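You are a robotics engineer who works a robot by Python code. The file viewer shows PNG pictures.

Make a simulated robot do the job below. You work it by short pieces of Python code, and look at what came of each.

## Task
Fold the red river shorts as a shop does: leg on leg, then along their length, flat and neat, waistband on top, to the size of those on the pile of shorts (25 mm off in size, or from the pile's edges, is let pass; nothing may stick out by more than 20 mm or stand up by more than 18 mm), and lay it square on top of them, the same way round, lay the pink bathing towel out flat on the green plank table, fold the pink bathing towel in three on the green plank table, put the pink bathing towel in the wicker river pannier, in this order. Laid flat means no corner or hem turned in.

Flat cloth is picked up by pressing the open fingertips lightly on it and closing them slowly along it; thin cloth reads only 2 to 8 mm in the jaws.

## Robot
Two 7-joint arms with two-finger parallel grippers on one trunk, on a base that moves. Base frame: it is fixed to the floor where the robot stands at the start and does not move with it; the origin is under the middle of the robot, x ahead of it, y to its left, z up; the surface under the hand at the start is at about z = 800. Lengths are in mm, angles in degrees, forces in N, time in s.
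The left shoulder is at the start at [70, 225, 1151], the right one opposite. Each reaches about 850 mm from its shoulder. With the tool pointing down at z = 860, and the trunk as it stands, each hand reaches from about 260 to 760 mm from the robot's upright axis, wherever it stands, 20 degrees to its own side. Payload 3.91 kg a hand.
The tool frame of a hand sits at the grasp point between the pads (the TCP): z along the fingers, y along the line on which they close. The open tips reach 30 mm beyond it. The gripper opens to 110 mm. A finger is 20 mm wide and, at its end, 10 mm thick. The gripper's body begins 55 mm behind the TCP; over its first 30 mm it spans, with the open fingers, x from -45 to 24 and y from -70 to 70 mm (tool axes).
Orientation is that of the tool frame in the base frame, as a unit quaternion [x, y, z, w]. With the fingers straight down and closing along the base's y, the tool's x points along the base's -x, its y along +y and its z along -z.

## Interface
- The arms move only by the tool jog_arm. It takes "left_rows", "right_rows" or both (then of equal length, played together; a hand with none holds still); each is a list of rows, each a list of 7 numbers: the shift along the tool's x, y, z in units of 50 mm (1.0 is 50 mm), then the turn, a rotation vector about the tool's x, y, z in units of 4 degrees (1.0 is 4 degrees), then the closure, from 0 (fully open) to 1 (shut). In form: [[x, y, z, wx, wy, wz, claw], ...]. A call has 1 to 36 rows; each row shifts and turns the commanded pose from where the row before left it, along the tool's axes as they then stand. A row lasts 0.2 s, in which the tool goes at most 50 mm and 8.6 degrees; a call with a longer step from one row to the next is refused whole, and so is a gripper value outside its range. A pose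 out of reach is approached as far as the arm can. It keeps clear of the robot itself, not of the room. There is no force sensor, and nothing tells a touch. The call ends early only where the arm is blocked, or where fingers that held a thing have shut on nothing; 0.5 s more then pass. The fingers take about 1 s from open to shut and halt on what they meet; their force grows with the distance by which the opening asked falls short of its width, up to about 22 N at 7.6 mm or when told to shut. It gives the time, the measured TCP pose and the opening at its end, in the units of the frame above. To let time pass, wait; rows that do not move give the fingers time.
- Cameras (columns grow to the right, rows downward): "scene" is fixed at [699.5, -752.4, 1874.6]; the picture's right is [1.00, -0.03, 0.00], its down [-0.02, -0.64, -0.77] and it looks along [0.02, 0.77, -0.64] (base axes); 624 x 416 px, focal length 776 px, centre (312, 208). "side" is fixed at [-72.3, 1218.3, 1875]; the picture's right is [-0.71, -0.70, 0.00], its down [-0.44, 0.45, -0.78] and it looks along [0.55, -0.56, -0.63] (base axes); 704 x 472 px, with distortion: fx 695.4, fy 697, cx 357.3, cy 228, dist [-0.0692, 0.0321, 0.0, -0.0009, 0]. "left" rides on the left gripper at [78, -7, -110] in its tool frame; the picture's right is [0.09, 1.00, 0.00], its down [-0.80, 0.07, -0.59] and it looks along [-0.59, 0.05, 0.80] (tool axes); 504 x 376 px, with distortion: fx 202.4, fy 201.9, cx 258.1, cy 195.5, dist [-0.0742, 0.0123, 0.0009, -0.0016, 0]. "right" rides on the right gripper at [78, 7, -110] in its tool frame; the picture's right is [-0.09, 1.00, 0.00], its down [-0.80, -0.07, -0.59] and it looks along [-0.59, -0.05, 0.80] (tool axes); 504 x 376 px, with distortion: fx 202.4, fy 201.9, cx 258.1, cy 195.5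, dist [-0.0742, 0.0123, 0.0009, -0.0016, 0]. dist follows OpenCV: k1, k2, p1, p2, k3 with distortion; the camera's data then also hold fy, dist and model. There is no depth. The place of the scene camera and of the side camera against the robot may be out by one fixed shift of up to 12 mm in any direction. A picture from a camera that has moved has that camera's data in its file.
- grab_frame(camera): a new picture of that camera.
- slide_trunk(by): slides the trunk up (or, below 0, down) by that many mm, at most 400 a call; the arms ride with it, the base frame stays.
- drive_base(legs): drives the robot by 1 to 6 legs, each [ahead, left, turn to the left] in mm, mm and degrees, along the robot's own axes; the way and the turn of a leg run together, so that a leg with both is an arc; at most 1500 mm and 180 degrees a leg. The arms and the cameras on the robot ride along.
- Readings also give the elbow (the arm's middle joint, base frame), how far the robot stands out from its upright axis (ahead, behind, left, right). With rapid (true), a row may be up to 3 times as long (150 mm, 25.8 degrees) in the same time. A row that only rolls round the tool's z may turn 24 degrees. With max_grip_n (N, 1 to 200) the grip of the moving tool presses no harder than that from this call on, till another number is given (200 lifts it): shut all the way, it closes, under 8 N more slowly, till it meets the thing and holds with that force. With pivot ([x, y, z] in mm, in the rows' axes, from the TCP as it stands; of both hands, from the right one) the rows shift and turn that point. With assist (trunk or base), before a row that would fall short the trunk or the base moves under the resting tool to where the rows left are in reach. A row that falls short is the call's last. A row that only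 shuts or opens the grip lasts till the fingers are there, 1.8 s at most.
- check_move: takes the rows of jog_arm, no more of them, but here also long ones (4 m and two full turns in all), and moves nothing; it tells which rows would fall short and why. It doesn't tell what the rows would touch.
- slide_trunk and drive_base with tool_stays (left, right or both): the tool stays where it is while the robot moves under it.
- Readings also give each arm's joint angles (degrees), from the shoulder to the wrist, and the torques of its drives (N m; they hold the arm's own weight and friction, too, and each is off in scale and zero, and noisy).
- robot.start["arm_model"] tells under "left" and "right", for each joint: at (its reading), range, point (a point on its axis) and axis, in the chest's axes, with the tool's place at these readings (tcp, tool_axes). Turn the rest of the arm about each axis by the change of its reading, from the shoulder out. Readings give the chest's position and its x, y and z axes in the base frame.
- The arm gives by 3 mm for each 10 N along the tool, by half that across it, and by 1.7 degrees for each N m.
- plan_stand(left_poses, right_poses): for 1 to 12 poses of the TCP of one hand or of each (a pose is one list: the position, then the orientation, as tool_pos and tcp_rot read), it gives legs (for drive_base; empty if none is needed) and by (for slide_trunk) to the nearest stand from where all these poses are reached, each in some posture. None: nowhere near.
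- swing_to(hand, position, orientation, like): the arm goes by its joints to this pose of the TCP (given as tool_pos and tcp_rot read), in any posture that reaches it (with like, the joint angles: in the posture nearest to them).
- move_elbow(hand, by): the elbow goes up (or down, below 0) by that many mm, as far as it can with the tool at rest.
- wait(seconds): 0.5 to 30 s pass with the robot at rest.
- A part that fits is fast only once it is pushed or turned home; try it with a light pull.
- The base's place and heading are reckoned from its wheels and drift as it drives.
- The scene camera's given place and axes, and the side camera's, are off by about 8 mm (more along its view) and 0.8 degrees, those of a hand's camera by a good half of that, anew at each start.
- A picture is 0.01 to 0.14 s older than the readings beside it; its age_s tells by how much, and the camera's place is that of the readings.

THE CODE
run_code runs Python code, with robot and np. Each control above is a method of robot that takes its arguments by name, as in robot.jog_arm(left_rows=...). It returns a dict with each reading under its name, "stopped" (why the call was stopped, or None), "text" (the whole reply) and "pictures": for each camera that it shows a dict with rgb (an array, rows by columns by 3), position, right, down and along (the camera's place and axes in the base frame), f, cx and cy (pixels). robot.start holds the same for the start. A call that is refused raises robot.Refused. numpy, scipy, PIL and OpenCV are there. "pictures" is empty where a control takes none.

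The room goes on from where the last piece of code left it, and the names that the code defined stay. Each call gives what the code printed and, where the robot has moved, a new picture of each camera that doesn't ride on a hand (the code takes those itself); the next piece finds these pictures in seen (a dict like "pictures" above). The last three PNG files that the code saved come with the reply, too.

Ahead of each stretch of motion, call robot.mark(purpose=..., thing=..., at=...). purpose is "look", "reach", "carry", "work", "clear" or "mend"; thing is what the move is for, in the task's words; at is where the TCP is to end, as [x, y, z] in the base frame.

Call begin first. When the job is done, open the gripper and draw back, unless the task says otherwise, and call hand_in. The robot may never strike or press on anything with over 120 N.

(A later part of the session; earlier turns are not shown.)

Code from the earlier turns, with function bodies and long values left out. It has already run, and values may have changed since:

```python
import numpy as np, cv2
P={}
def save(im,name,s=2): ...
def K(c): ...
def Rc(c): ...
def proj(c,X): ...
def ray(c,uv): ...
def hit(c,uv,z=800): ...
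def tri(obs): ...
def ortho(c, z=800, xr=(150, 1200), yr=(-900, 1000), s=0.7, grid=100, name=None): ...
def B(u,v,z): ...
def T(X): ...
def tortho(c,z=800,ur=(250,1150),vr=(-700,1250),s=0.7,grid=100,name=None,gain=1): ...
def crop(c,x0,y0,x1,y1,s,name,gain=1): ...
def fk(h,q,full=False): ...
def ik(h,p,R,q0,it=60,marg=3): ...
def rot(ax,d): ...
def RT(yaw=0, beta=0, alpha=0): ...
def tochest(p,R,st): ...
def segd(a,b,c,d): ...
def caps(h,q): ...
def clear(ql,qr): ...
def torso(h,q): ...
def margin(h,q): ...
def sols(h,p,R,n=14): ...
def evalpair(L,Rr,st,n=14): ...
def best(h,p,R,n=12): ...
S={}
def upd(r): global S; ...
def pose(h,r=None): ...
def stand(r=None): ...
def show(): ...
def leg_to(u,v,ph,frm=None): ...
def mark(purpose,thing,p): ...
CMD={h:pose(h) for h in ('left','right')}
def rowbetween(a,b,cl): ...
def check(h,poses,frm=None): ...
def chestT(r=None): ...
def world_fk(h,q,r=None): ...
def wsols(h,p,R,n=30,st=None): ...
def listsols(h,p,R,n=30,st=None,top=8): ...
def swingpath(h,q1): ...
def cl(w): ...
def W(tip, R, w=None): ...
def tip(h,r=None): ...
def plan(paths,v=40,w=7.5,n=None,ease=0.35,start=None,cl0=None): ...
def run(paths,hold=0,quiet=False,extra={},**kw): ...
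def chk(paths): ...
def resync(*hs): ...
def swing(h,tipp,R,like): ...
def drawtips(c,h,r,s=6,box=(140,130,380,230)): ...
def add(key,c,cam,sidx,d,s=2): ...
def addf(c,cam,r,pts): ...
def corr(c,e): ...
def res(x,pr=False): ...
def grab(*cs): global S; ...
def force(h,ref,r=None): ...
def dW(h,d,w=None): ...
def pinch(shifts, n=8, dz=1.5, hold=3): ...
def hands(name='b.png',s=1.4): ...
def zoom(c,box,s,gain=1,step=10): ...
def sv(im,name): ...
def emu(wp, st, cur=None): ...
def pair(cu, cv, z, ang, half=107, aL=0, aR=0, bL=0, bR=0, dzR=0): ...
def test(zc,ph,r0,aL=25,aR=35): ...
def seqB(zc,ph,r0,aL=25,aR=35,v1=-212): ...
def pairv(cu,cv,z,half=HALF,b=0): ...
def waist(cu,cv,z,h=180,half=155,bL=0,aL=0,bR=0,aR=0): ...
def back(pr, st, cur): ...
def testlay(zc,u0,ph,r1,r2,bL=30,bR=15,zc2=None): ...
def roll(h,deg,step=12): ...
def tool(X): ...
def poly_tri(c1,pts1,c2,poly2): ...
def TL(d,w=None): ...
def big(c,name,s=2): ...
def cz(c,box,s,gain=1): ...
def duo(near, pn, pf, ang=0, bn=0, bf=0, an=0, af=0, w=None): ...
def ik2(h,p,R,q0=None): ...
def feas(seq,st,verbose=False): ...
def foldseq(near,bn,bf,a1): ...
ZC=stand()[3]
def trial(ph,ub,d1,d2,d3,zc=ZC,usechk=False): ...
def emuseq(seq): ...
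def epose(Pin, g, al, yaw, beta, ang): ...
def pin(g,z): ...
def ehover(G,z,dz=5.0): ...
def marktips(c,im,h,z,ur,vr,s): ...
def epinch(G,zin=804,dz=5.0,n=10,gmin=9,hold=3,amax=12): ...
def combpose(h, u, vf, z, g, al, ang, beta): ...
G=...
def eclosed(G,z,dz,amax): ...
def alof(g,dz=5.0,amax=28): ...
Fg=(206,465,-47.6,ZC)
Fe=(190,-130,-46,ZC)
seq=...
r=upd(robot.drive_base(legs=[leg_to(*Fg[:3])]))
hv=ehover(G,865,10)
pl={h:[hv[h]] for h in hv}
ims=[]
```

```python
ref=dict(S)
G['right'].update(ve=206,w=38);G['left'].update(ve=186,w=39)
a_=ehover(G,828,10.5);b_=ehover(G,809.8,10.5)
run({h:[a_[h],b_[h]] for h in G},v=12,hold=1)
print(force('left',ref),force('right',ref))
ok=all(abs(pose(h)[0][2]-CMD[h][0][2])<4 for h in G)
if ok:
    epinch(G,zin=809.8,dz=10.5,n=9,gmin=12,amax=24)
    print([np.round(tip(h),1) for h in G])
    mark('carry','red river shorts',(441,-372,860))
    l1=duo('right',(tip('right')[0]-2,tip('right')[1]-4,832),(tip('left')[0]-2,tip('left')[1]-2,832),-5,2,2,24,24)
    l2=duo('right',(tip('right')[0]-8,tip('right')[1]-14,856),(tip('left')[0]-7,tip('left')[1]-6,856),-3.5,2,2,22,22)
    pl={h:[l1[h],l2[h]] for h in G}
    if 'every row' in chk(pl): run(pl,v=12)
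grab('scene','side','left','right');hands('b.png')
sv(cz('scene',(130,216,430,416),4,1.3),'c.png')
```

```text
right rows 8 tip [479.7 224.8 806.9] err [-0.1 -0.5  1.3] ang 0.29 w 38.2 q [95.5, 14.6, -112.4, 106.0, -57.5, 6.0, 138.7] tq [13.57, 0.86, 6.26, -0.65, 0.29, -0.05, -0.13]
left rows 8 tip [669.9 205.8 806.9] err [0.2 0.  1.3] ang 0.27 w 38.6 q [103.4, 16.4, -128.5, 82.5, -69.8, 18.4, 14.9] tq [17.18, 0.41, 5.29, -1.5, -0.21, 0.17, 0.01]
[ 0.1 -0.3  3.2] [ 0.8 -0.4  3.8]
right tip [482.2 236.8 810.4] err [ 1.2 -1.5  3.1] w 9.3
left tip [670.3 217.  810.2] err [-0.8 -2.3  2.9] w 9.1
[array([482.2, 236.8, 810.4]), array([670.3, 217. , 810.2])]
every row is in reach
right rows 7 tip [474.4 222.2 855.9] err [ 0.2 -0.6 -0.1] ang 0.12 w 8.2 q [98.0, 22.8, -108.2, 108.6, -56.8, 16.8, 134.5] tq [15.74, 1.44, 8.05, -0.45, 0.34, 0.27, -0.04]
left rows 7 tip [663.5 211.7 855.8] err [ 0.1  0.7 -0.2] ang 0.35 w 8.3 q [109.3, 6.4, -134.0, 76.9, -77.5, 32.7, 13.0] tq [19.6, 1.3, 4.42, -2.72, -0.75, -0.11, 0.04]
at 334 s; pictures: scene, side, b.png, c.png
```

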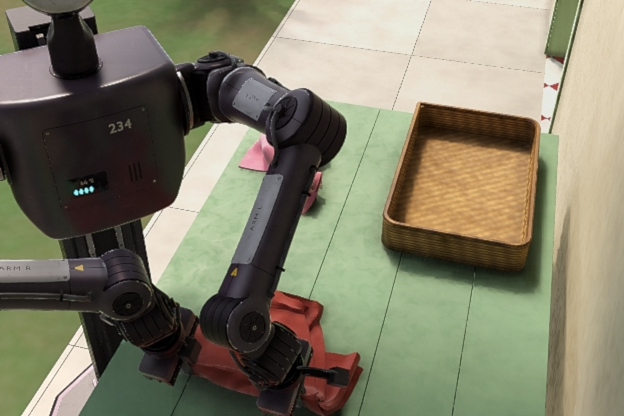

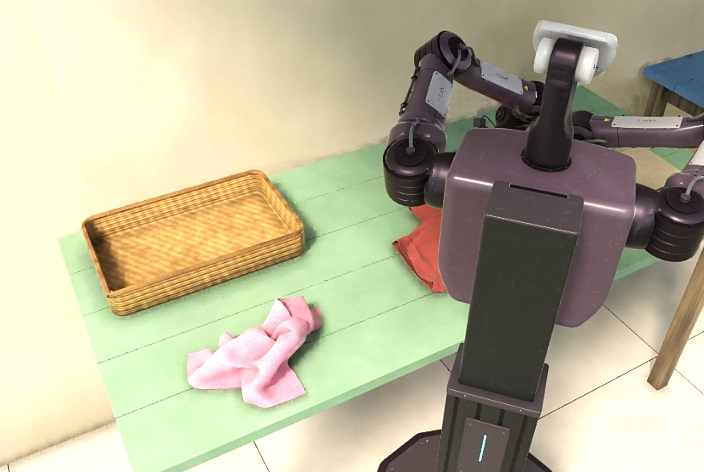

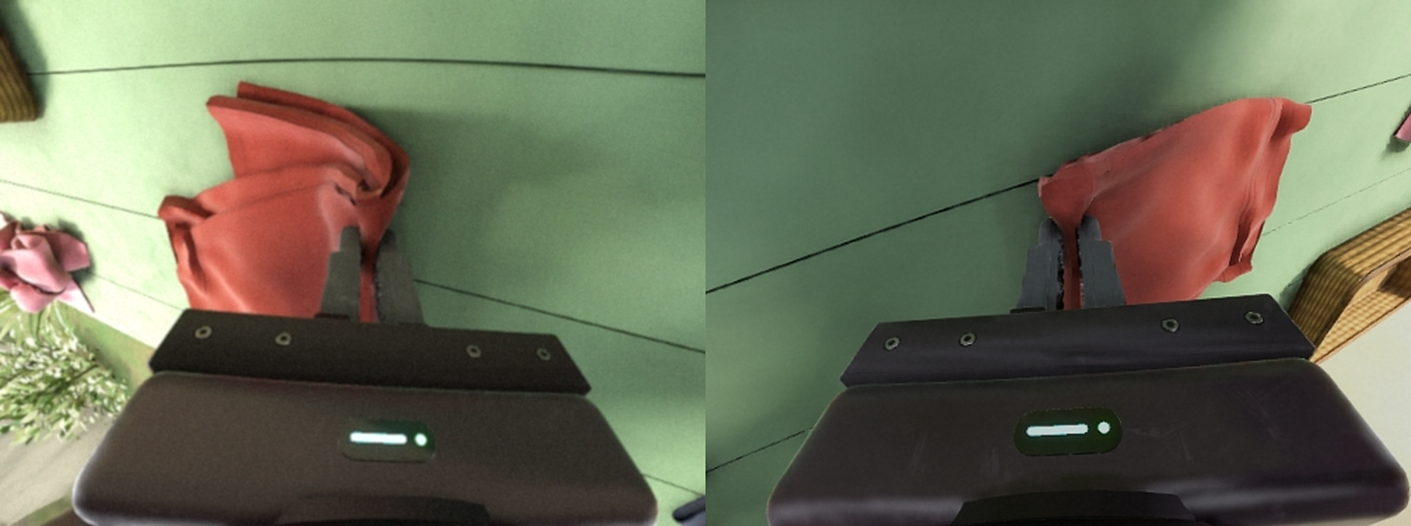

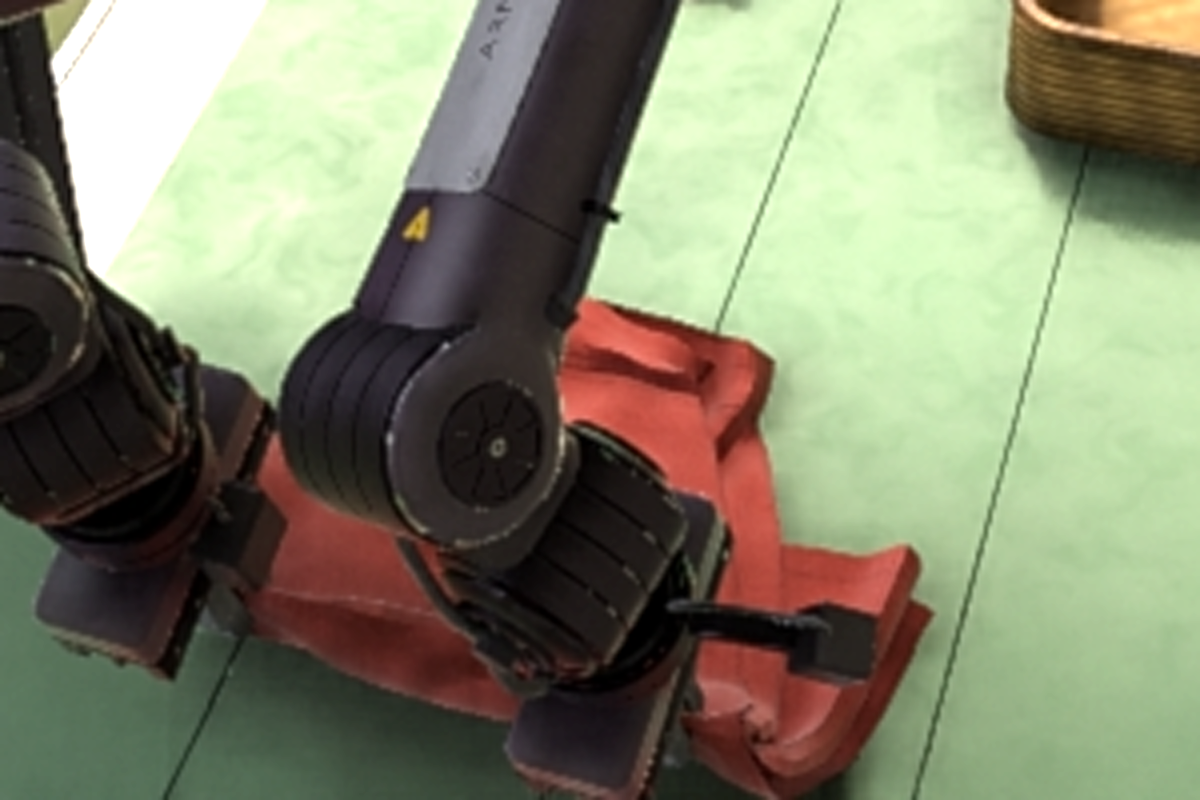

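```python
s=stand()
r=upd(robot.drive_base(legs=[leg_to(s[0]-26,s[1]-425,s[2]+0.7)]));resync()
print(r.get('stopped'),stand(),tip('left'),tip('right'),S['left_width'],S['right_width'])
grab('scene','side','left','right');hands('b.png')
o1=tortho(P['left'],820,(360,760),(-450,100),1.25,50,None,1.4)
o2=tortho(P['right'],820,(360,760),(-450,100),1.25,50,None,1.4)
sv(np.hstack([o1,o2]),'a.png')
print(T(P['left']['position']),T(P['right']['position']))
```

```text
None [ 186.68977843   37.81767615  -46.4        1180.5       ] [ 644.29975589 -206.50345565  855.54936816] [ 455.16940832 -198.72960873  855.72061498] 8.3 8.2
[ 715.38850685 -253.58185722  990.69352079] [ 374.47387233 -241.42352403  984.63964404]
at 337 s; pictures: scene, side, b.png, a.png
```

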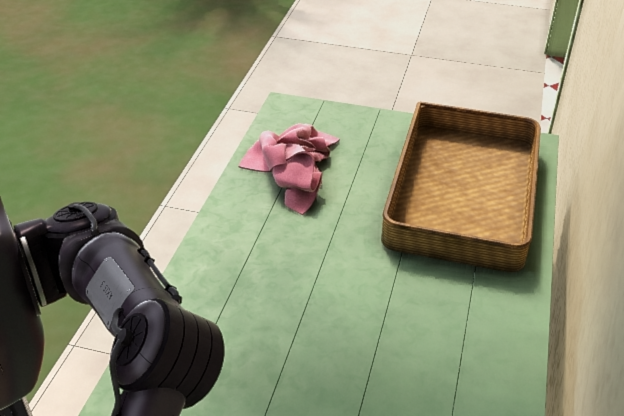

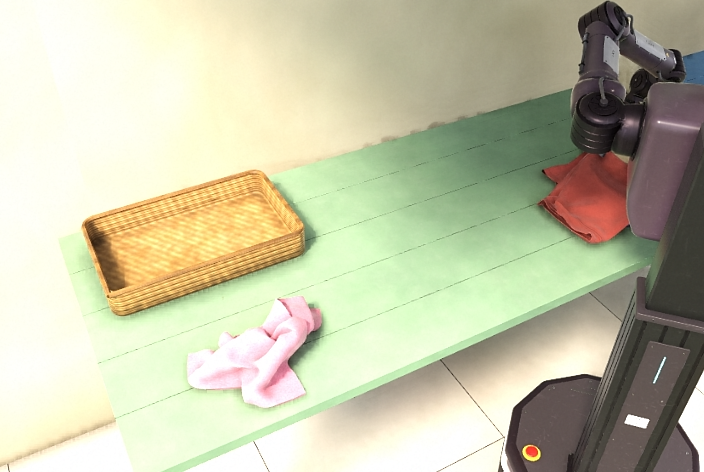

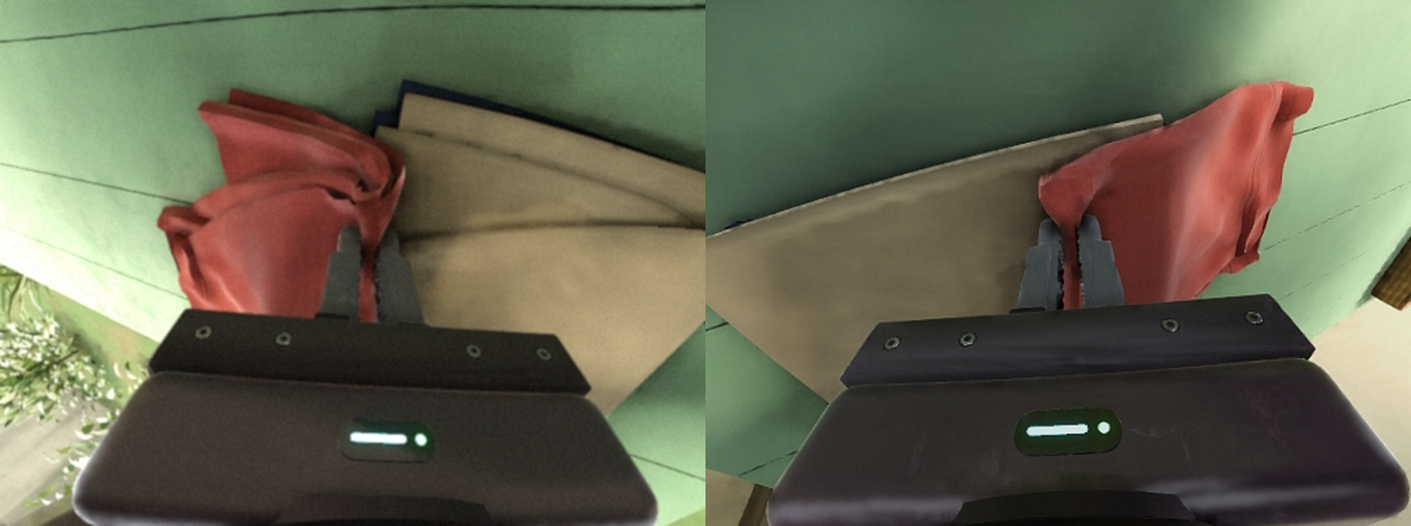

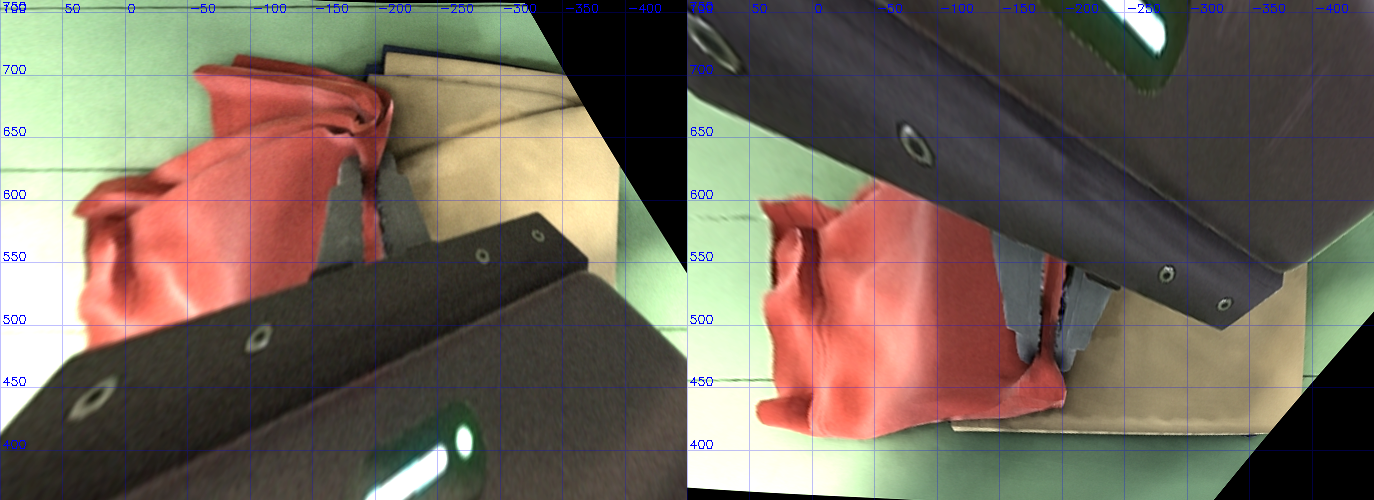

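```python
s=stand()
r=upd(robot.drive_base(legs=[leg_to(s[0]-2,s[1]-145,s[2])]));resync()
print(r.get('stopped'),stand(),tip('left'),tip('right'),S['left_width'],S['right_width'])
grab('scene','side','left','right');hands('b.png')
o1=tortho(P['left'],824,(360,760),(-480,-30),1.5,50,None,1.4)
o2=tortho(P['right'],824,(360,760),(-480,-30),1.5,50,None,1.4)
sv(np.hstack([o1,o2]),'a.png')
print(T(P['left']['position']),T(P['right']['position']))
```

```text
None [ 182.91972883 -103.20897639  -46.3        1180.6       ] [ 643.55598003 -349.41303747  855.92422751] [ 454.30412645 -341.88061286  855.99916319] 8.3 8.2
[ 714.68642505 -396.20820023  991.09129849] [ 373.60363166 -384.51390877  985.04164206]
at 339 s; pictures: scene, side, b.png, a.png
```

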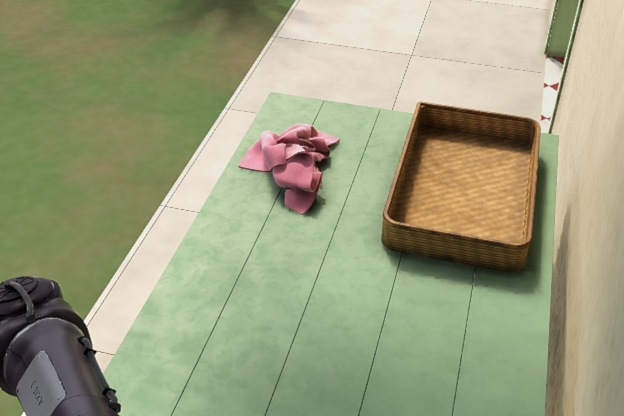

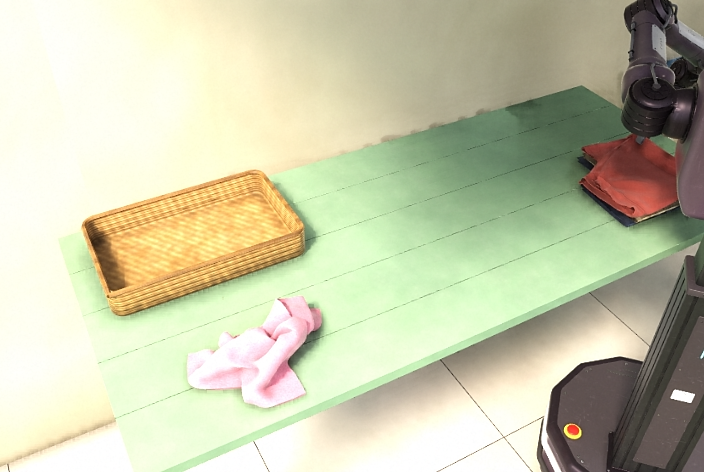

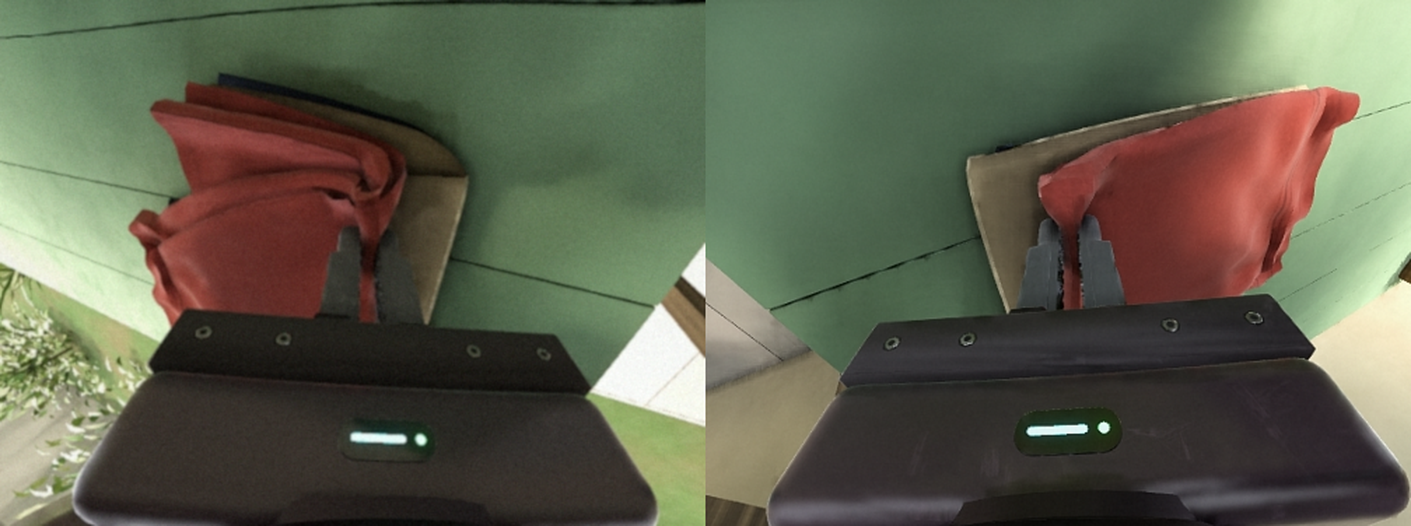

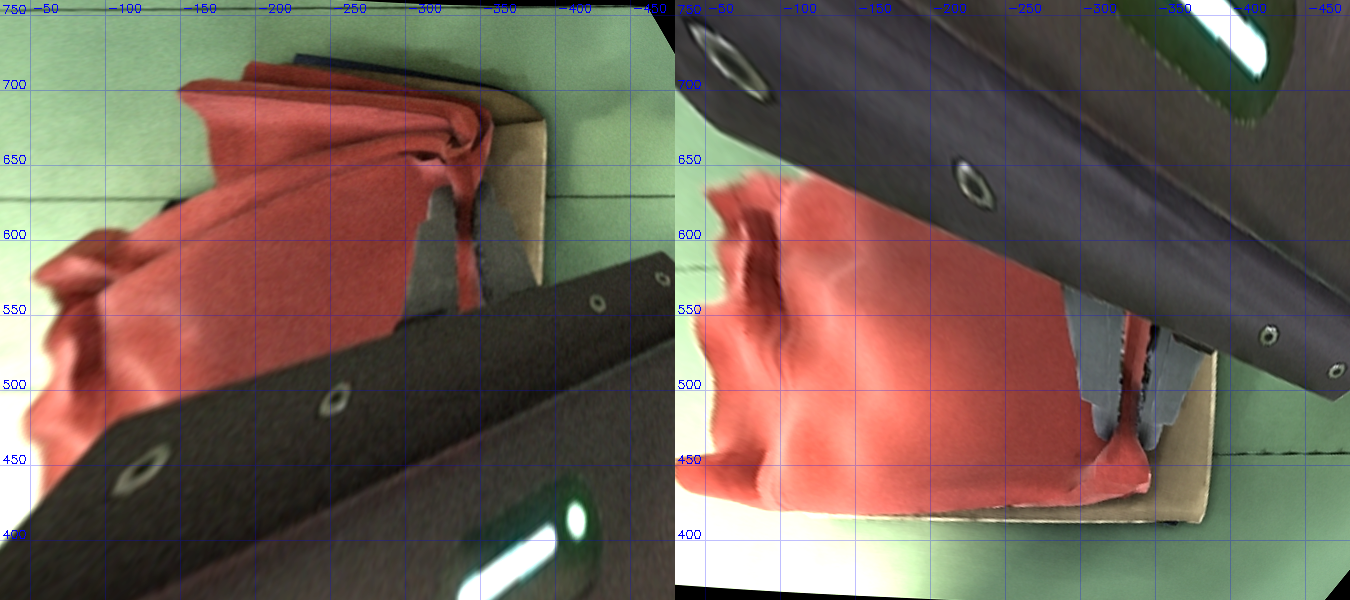

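```python
ref=dict(S)
d1=duo('right',(453.5,-354,846),(643,-361,846),-2.3,2,2,22,22)
d2=duo('right',(453,-360,834),(642.5,-367,834),-2.3,2,2,22,22)
pl={h:[d1[h],d2[h]] for h in d1}
if 'every row' in chk(pl):
    run(pl,v=8)
    print(force('left',ref),force('right',ref))
    grab('left','right');hands('c.png')
    mark('clear','red river shorts',(453,-380,900))
    o={}
    for h,(u,v,yaw) in {'right':(453,-355,0),'left':(642.5,-362,180)}.items():
        o[h]=[epose((u,v,837),30,15,yaw,2,-2.3),epose((u,v,838),54,9,yaw,2,-2.3)]
    if 'every row' in chk(o): run(o,n=6,hold=1)
grab('scene','side','left','right');hands('b.png')
```

```text
every row is in reach
right rows 6 tip [ 453.9 -357.8  841. ] err [0.8 1.7 6.8] ang 1.1 w 10.2 q [96.3, 24.2, -110.0, 105.5, -55.7, 17.9, 129.2] tq [11.78, 2.18, 1.96, -1.78, -1.23, -1.34, -0.15]
left rows 6 tip [ 642.4 -364.8  839.4] err [-0.2  1.8  5.2] ang 0.87 w 9.9 q [105.3, 1.5, -135.9, 68.6, -77.6, 34.7, 10.9] tq [15.44, -0.04, 4.14, -2.99, 1.55, -0.48, 0.0]
[-1.3  5.2 13.6] [-1.   2.9 17.6]
every row is in reach
right rows 7 tip [ 452.7 -379.4  835.8] err [0.8 2.  2. ] ang 0.58 w 54.4 q [100.1, 18.6, -111.4, 107.3, -61.8, 9.2, 134.5] tq [15.1, 2.34, 5.12, -1.67, -0.72, -0.46, -0.12]
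left rows 7 tip [ 642.1 -387.6  835.5] err [0.7 0.8 1.7] ang 0.48 w 54.2 q [107.4, 12.8, -129.3, 80.7, -67.8, 23.3, 18.4] tq [17.52, -0.06, 5.23, -2.6, 0.32, -0.29, -0.02]
at 342 s; pictures: scene, side, c.png, b.png
```

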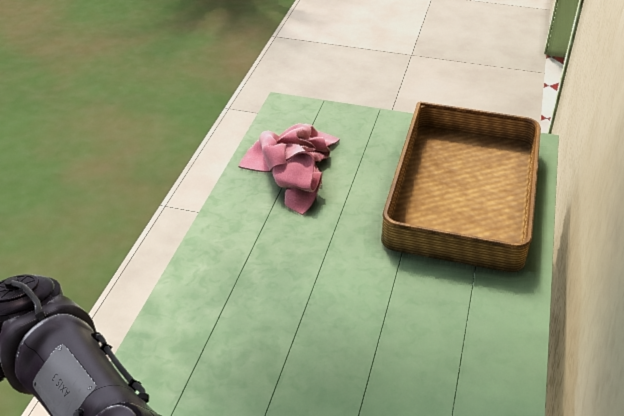

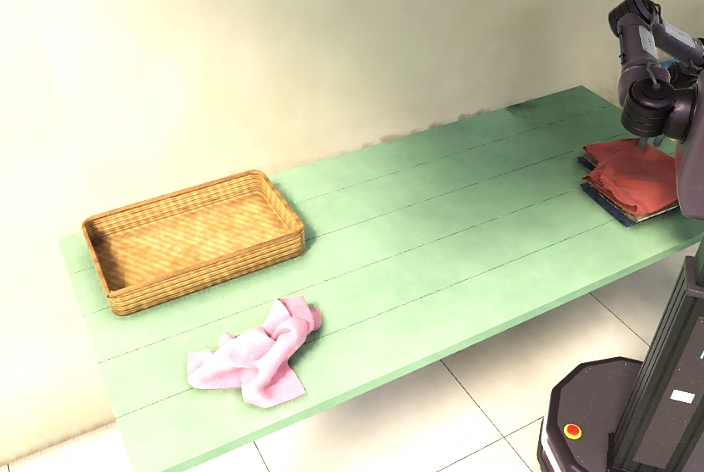

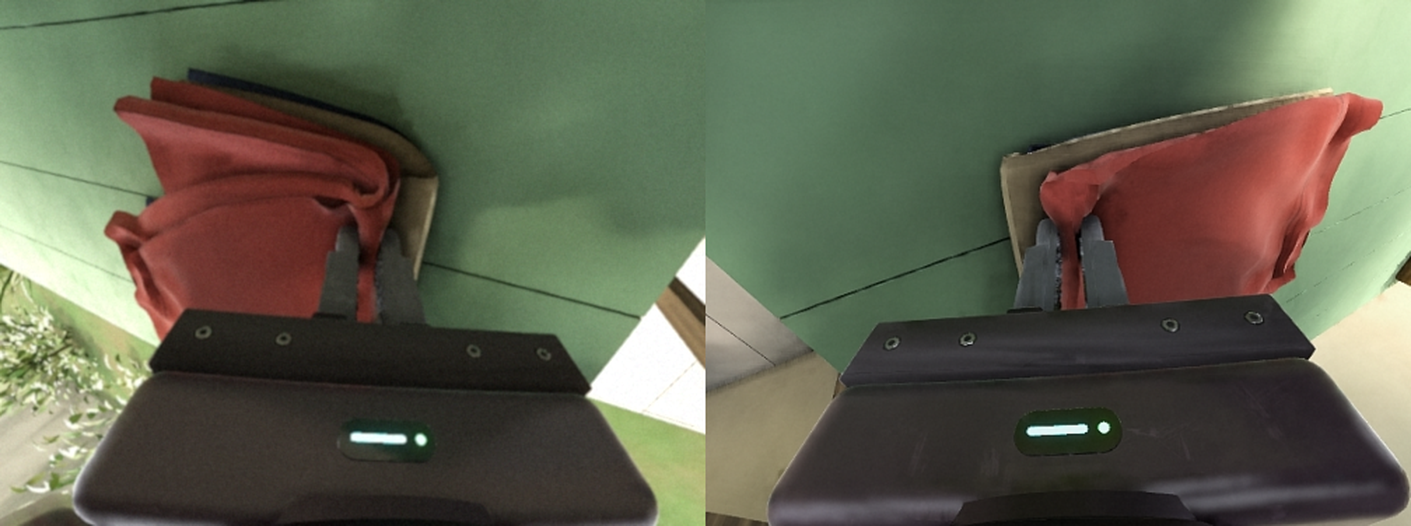

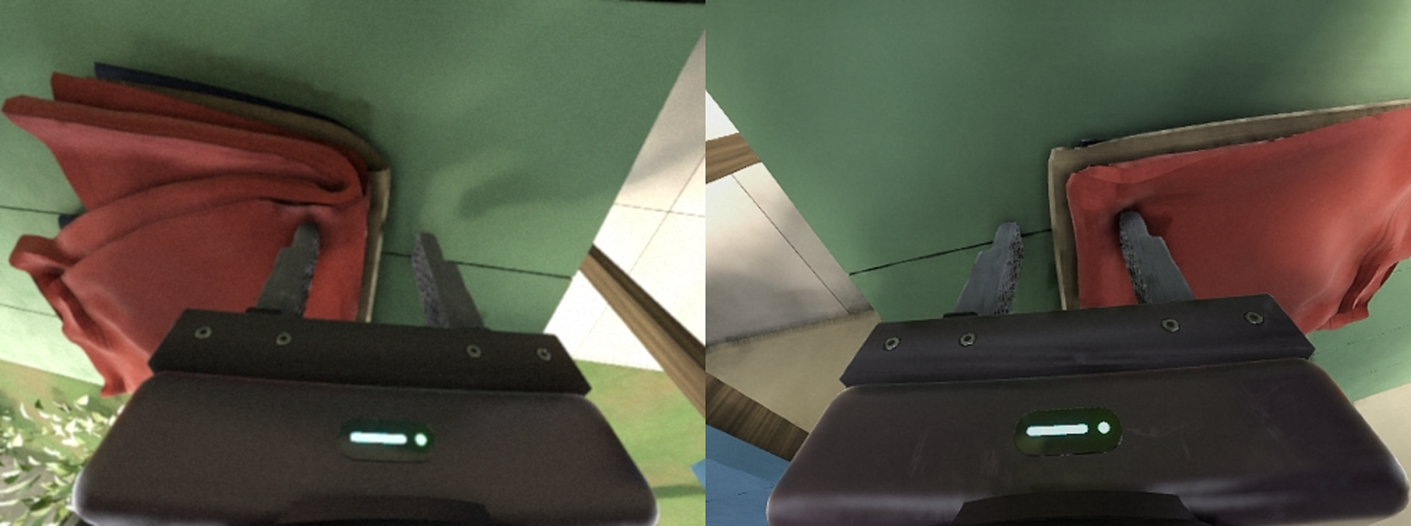

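```python
u1=duo('right',(453,-378,885),(642,-385,885),-2.3,2,2,6,6,w=54)
u2=duo('right',(480,-280,975),(635,-280,975),-2,4,0,0,0,w=54)
pl={h:[u1[h],u2[h]] for h in u1}
if 'every row' in chk(pl): run(pl,v=28)
grab('scene','side','left','right');hands('b.png')
o1=tortho(P['left'],838,(370,770),(-440,-60),1.8,50,None,1.4)
o2=tortho(P['right'],838,(370,770),(-440,-60),1.8,50,None,1.4)
sv(np.hstack([o1,o2]),'a.png')
print(T(P['left']['position']),T(P['right']['position']))
sv(cz('side',(565,120,704,240),8,1.3),'c.png')
V1={h:P[h] for h in ('left','right')}
```

```text
every row is in reach
right rows 9 tip [ 480.7 -279.7  975.2] err [0.8 0.3 0.2] ang 0.21 w 53.6 q [119.8, 0.1, -96.9, 108.6, -71.8, 22.2, 157.0] tq [12.47, 5.44, 7.2, -3.15, 0.06, -0.14, -0.07]
left rows 9 tip [ 635.  -280.2  974.9] err [-0.  -0.2 -0.1] ang 0.0 w 53.8 q [131.8, 44.0, -124.1, 115.3, -75.0, 24.5, 20.0] tq [13.27, -3.06, 6.53, -2.8, -0.11, 0.05, -0.04]
[ 713.67918663 -272.80425206 1113.66072063] [ 398.34595886 -271.61109015 1109.5073094 ]
at 344 s; pictures: scene, side, b.png, a.png, c.png
```

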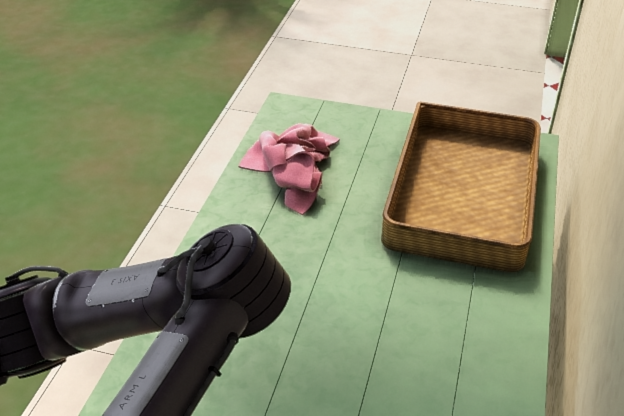

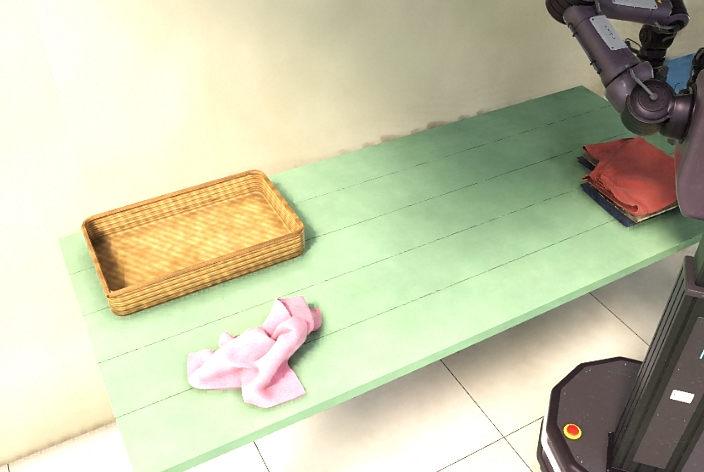

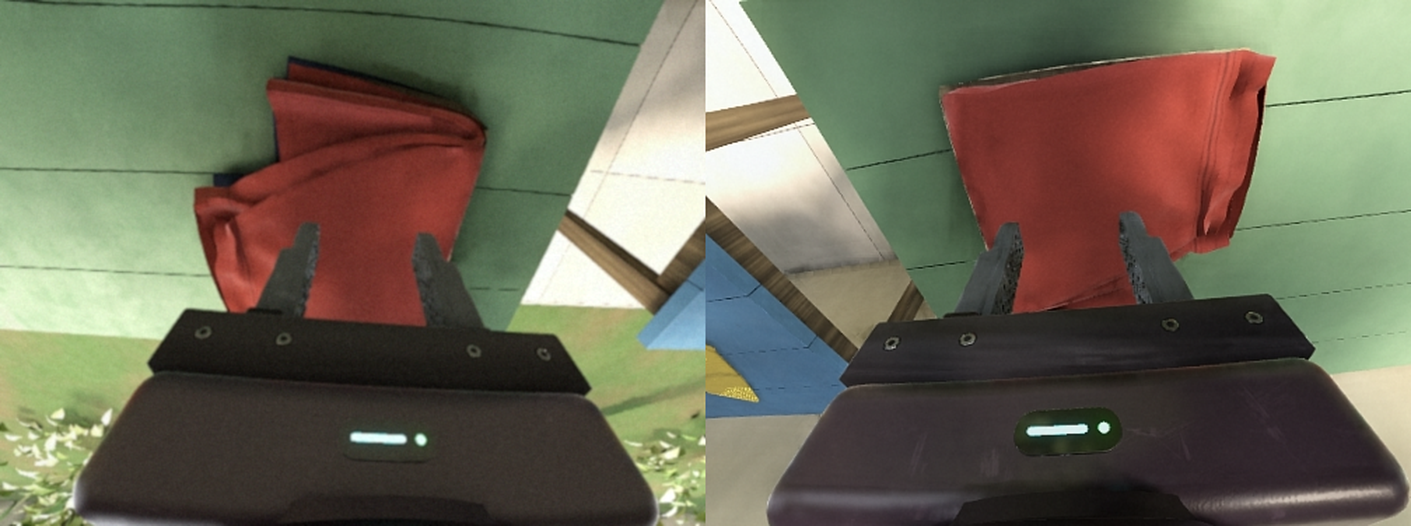

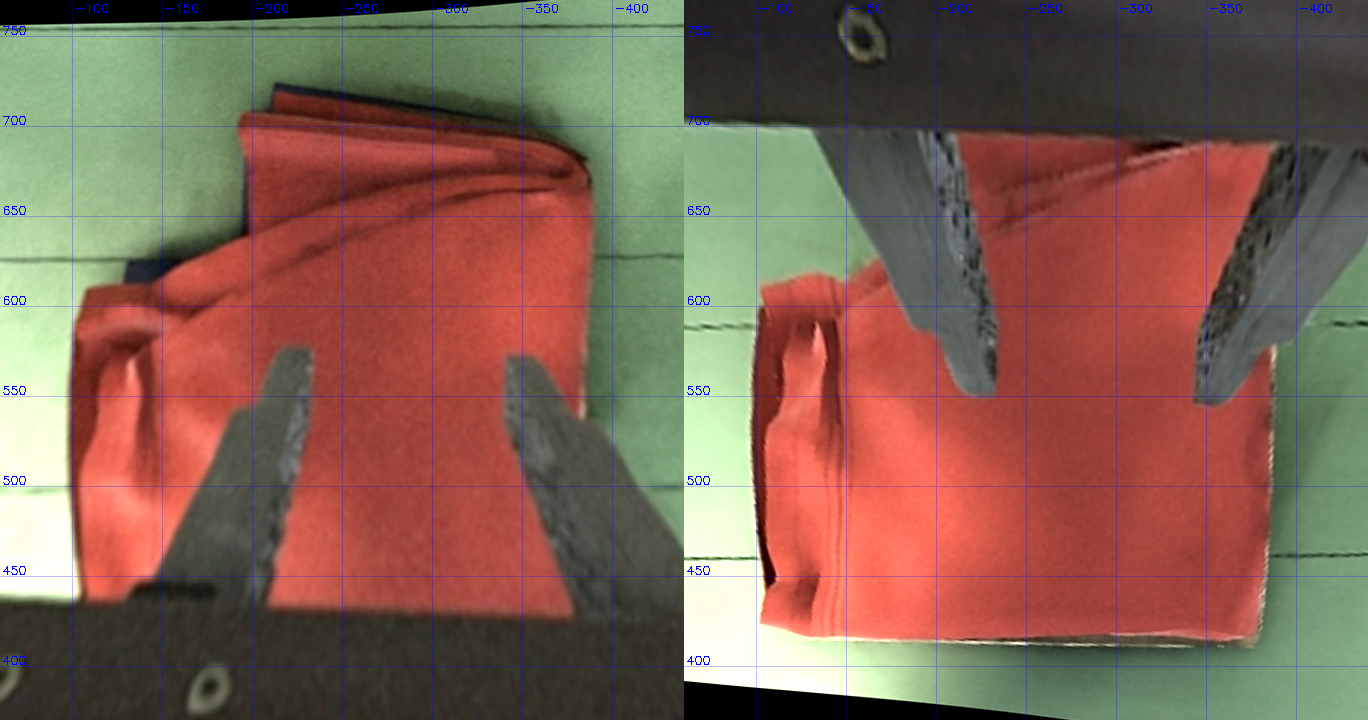

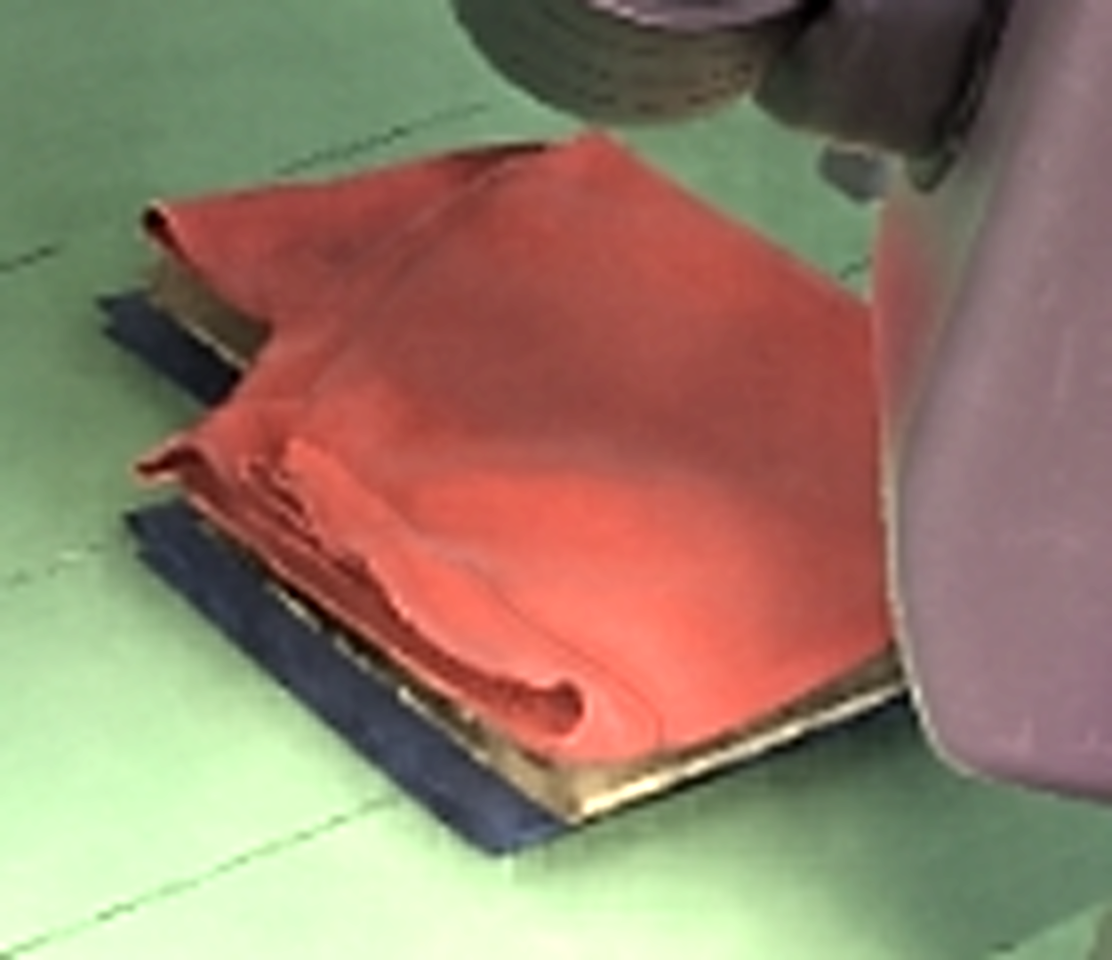

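```python
a=cz('left',(125,30,245,230),5,1.7); b=cz('right',(330,20,430,220),5,1.2)
sv(np.hstack([a,b]),'a.png')
```

```text
at 344 s; pictures: a.png
```

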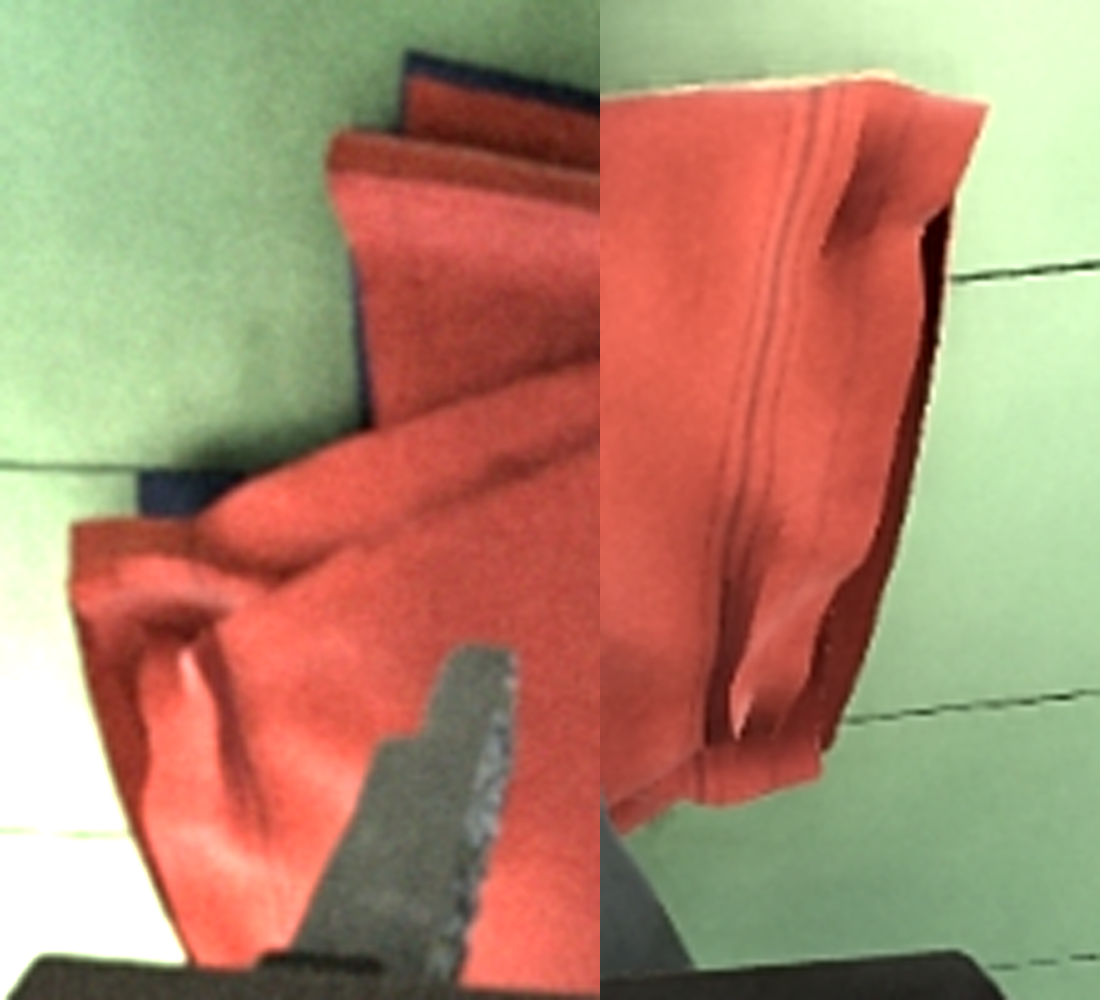

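```python
def tt(obs):
    r=tri([(P[c] if isinstance(c,str) else c,uv) for c,uv in obs])
    return r
def pt(r):
    X=r[0] if isinstance(r,tuple) else r
    return np.round(T(X),1),(np.round(r[1],1) if isinstance(r,tuple) else '')
sd=lambda x,y:(565+x/8-0.44,120+y/8-0.44)
L_=lambda x,y:(125+x/5-0.4,30+y/5-0.4); R_=lambda x,y:(330+(x-600)/5-0.4,20+y/5-0.4)
print('ridge tip',pt(tt([('left',L_(188,652)),('right',R_(738,738))])))
print('L waist corner',pt(tt([('left',L_(72,523)),('right',R_(835,748))])),pt(tt([('left',L_(72,523)),('side',sd(135,470))])))
print('L tube edge',pt(tt([('left',L_(78,605)),('right',R_(821,775))])),pt(tt([('left',L_(78,605)),('side',sd(190,447))])))
print('navy waist corner',pt(tt([('left',L_(137,472)),('side',sd(125,517))])))
print('navy hem corner',pt(tt([('left',L_(408,50)),('side',sd(97,303))])))
print('L hem corner top',pt(tt([('left',L_(330,165)),('side',sd(158,203))])))
print('near tube top',pt(tt([('right',R_(962,190)),('side',sd(572,682))])))
print('near tube corner',pt(tt([('right',R_(990,105)),('side',sd(575,735))])))
```

```text
ridge tip (array([ 578.8, -142.2,  854.7]), array([0.2, 0.2]))
L waist corner (array([605. , -98. , 827.9]), array([3.9, 3.9])) (array([ 605.4, -109.3,  835.2]), array([4., 4.]))
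L tube edge (array([ 593.6, -115.3,  858.2]), array([0.5, 0.5])) (array([ 588.7, -114.2,  852.5]), array([3., 3.]))
navy waist corner (array([ 612.3, -118.5,  808.7]), array([4.2, 4.2]))
navy hem corner (array([ 721.2, -208.8,  803.7]), array([5.1, 5.1]))
L hem corner top (array([ 698.3, -201.9,  859.7]), array([4., 4.]))
near tube top (array([ 432. , -120.6,  861.4]), array([4.9, 4.9]))
near tube corner (array([ 418.7, -112.2,  851.9]), array([3.8, 3.8]))
at 344 s; pictures: none, as the robot has not moved
```

```python
mark('work','red river shorts',(465,-362,868))
ref=dict(S)
h1=duo('right',(462,-346,880),(632,-352,880),-2,2,0,0,0,w=30)
h2=duo('right',(462,-348,838.3),(632,-354,838.3),-2,0,0,0,0,w=30)
h3=duo('right',(461,-361,838.3),(631,-367,838.3),-2,0,0,0,0,w=30)
h4=duo('right',(461,-358,880),(631,-364,880),-2,2,0,0,0,w=24)
h5=duo('right',(460,-250,950),(615,-250,950),-2,4,0,0,0,w=12)
if 'every row' in chk({h:[x[h] for x in (h1,h2,h3,h4,h5)] for h in h1}):
    run({h:[h1[h],h2[h]] for h in h1},v=22,quiet=True,hold=1)
    print(force('left',ref),force('right',ref),tip('left'),tip('right'))
    run({h:[h3[h]] for h in h1},v=4)
    grab('left','right');hands('b.png')
    run({h:[h4[h],h5[h]] for h in h1},v=28,quiet=True)
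def look2(z=838):
    grab('scene','side','left','right')
    o1=tortho(P['left'],z,(370,770),(-440,-60),1.8,50,None,1.4)
    o2=tortho(P['right'],z,(370,770),(-440,-60),1.8,50,None,1.4)
    sv(np.hstack([o1,o2]),'a.png')
    print(T(P['left']['position']),T(P['right']['position']))
    sv(cz('side',(565,120,704,240),8,1.3),'c.png')
look2()
```

```text
every row is in reach
[ 0.2 -5.5 -2.8] [ 3.8 -2.9  7.1] [ 632.28473525 -353.51699618  841.2001201 ] [ 464.40105168 -347.93631155  843.50311737]
right rows 6 tip [ 463.1 -358.4  841.5] err [2.  2.5 3.2] ang 0.35 w 29.8 q [106.3, 5.7, -114.5, 105.9, -63.6, 9.4, 144.5] tq [13.37, 2.67, 3.89, -1.58, -1.13, -0.05, -0.1]
left rows 6 tip [ 631.9 -364.1  840.3] err [0.8 2.7 2. ] ang 0.52 w 30.6 q [110.1, 26.3, -127.0, 96.3, -61.1, 14.9, 22.2] tq [15.31, -0.49, 6.12, -1.87, 1.12, -0.51, 0.03]
[ 694.6258464  -241.49733453 1088.55140598] [ 377.47050368 -241.85721835 1084.02254969]
at 351 s; pictures: scene, side, b.png, a.png, c.png
```

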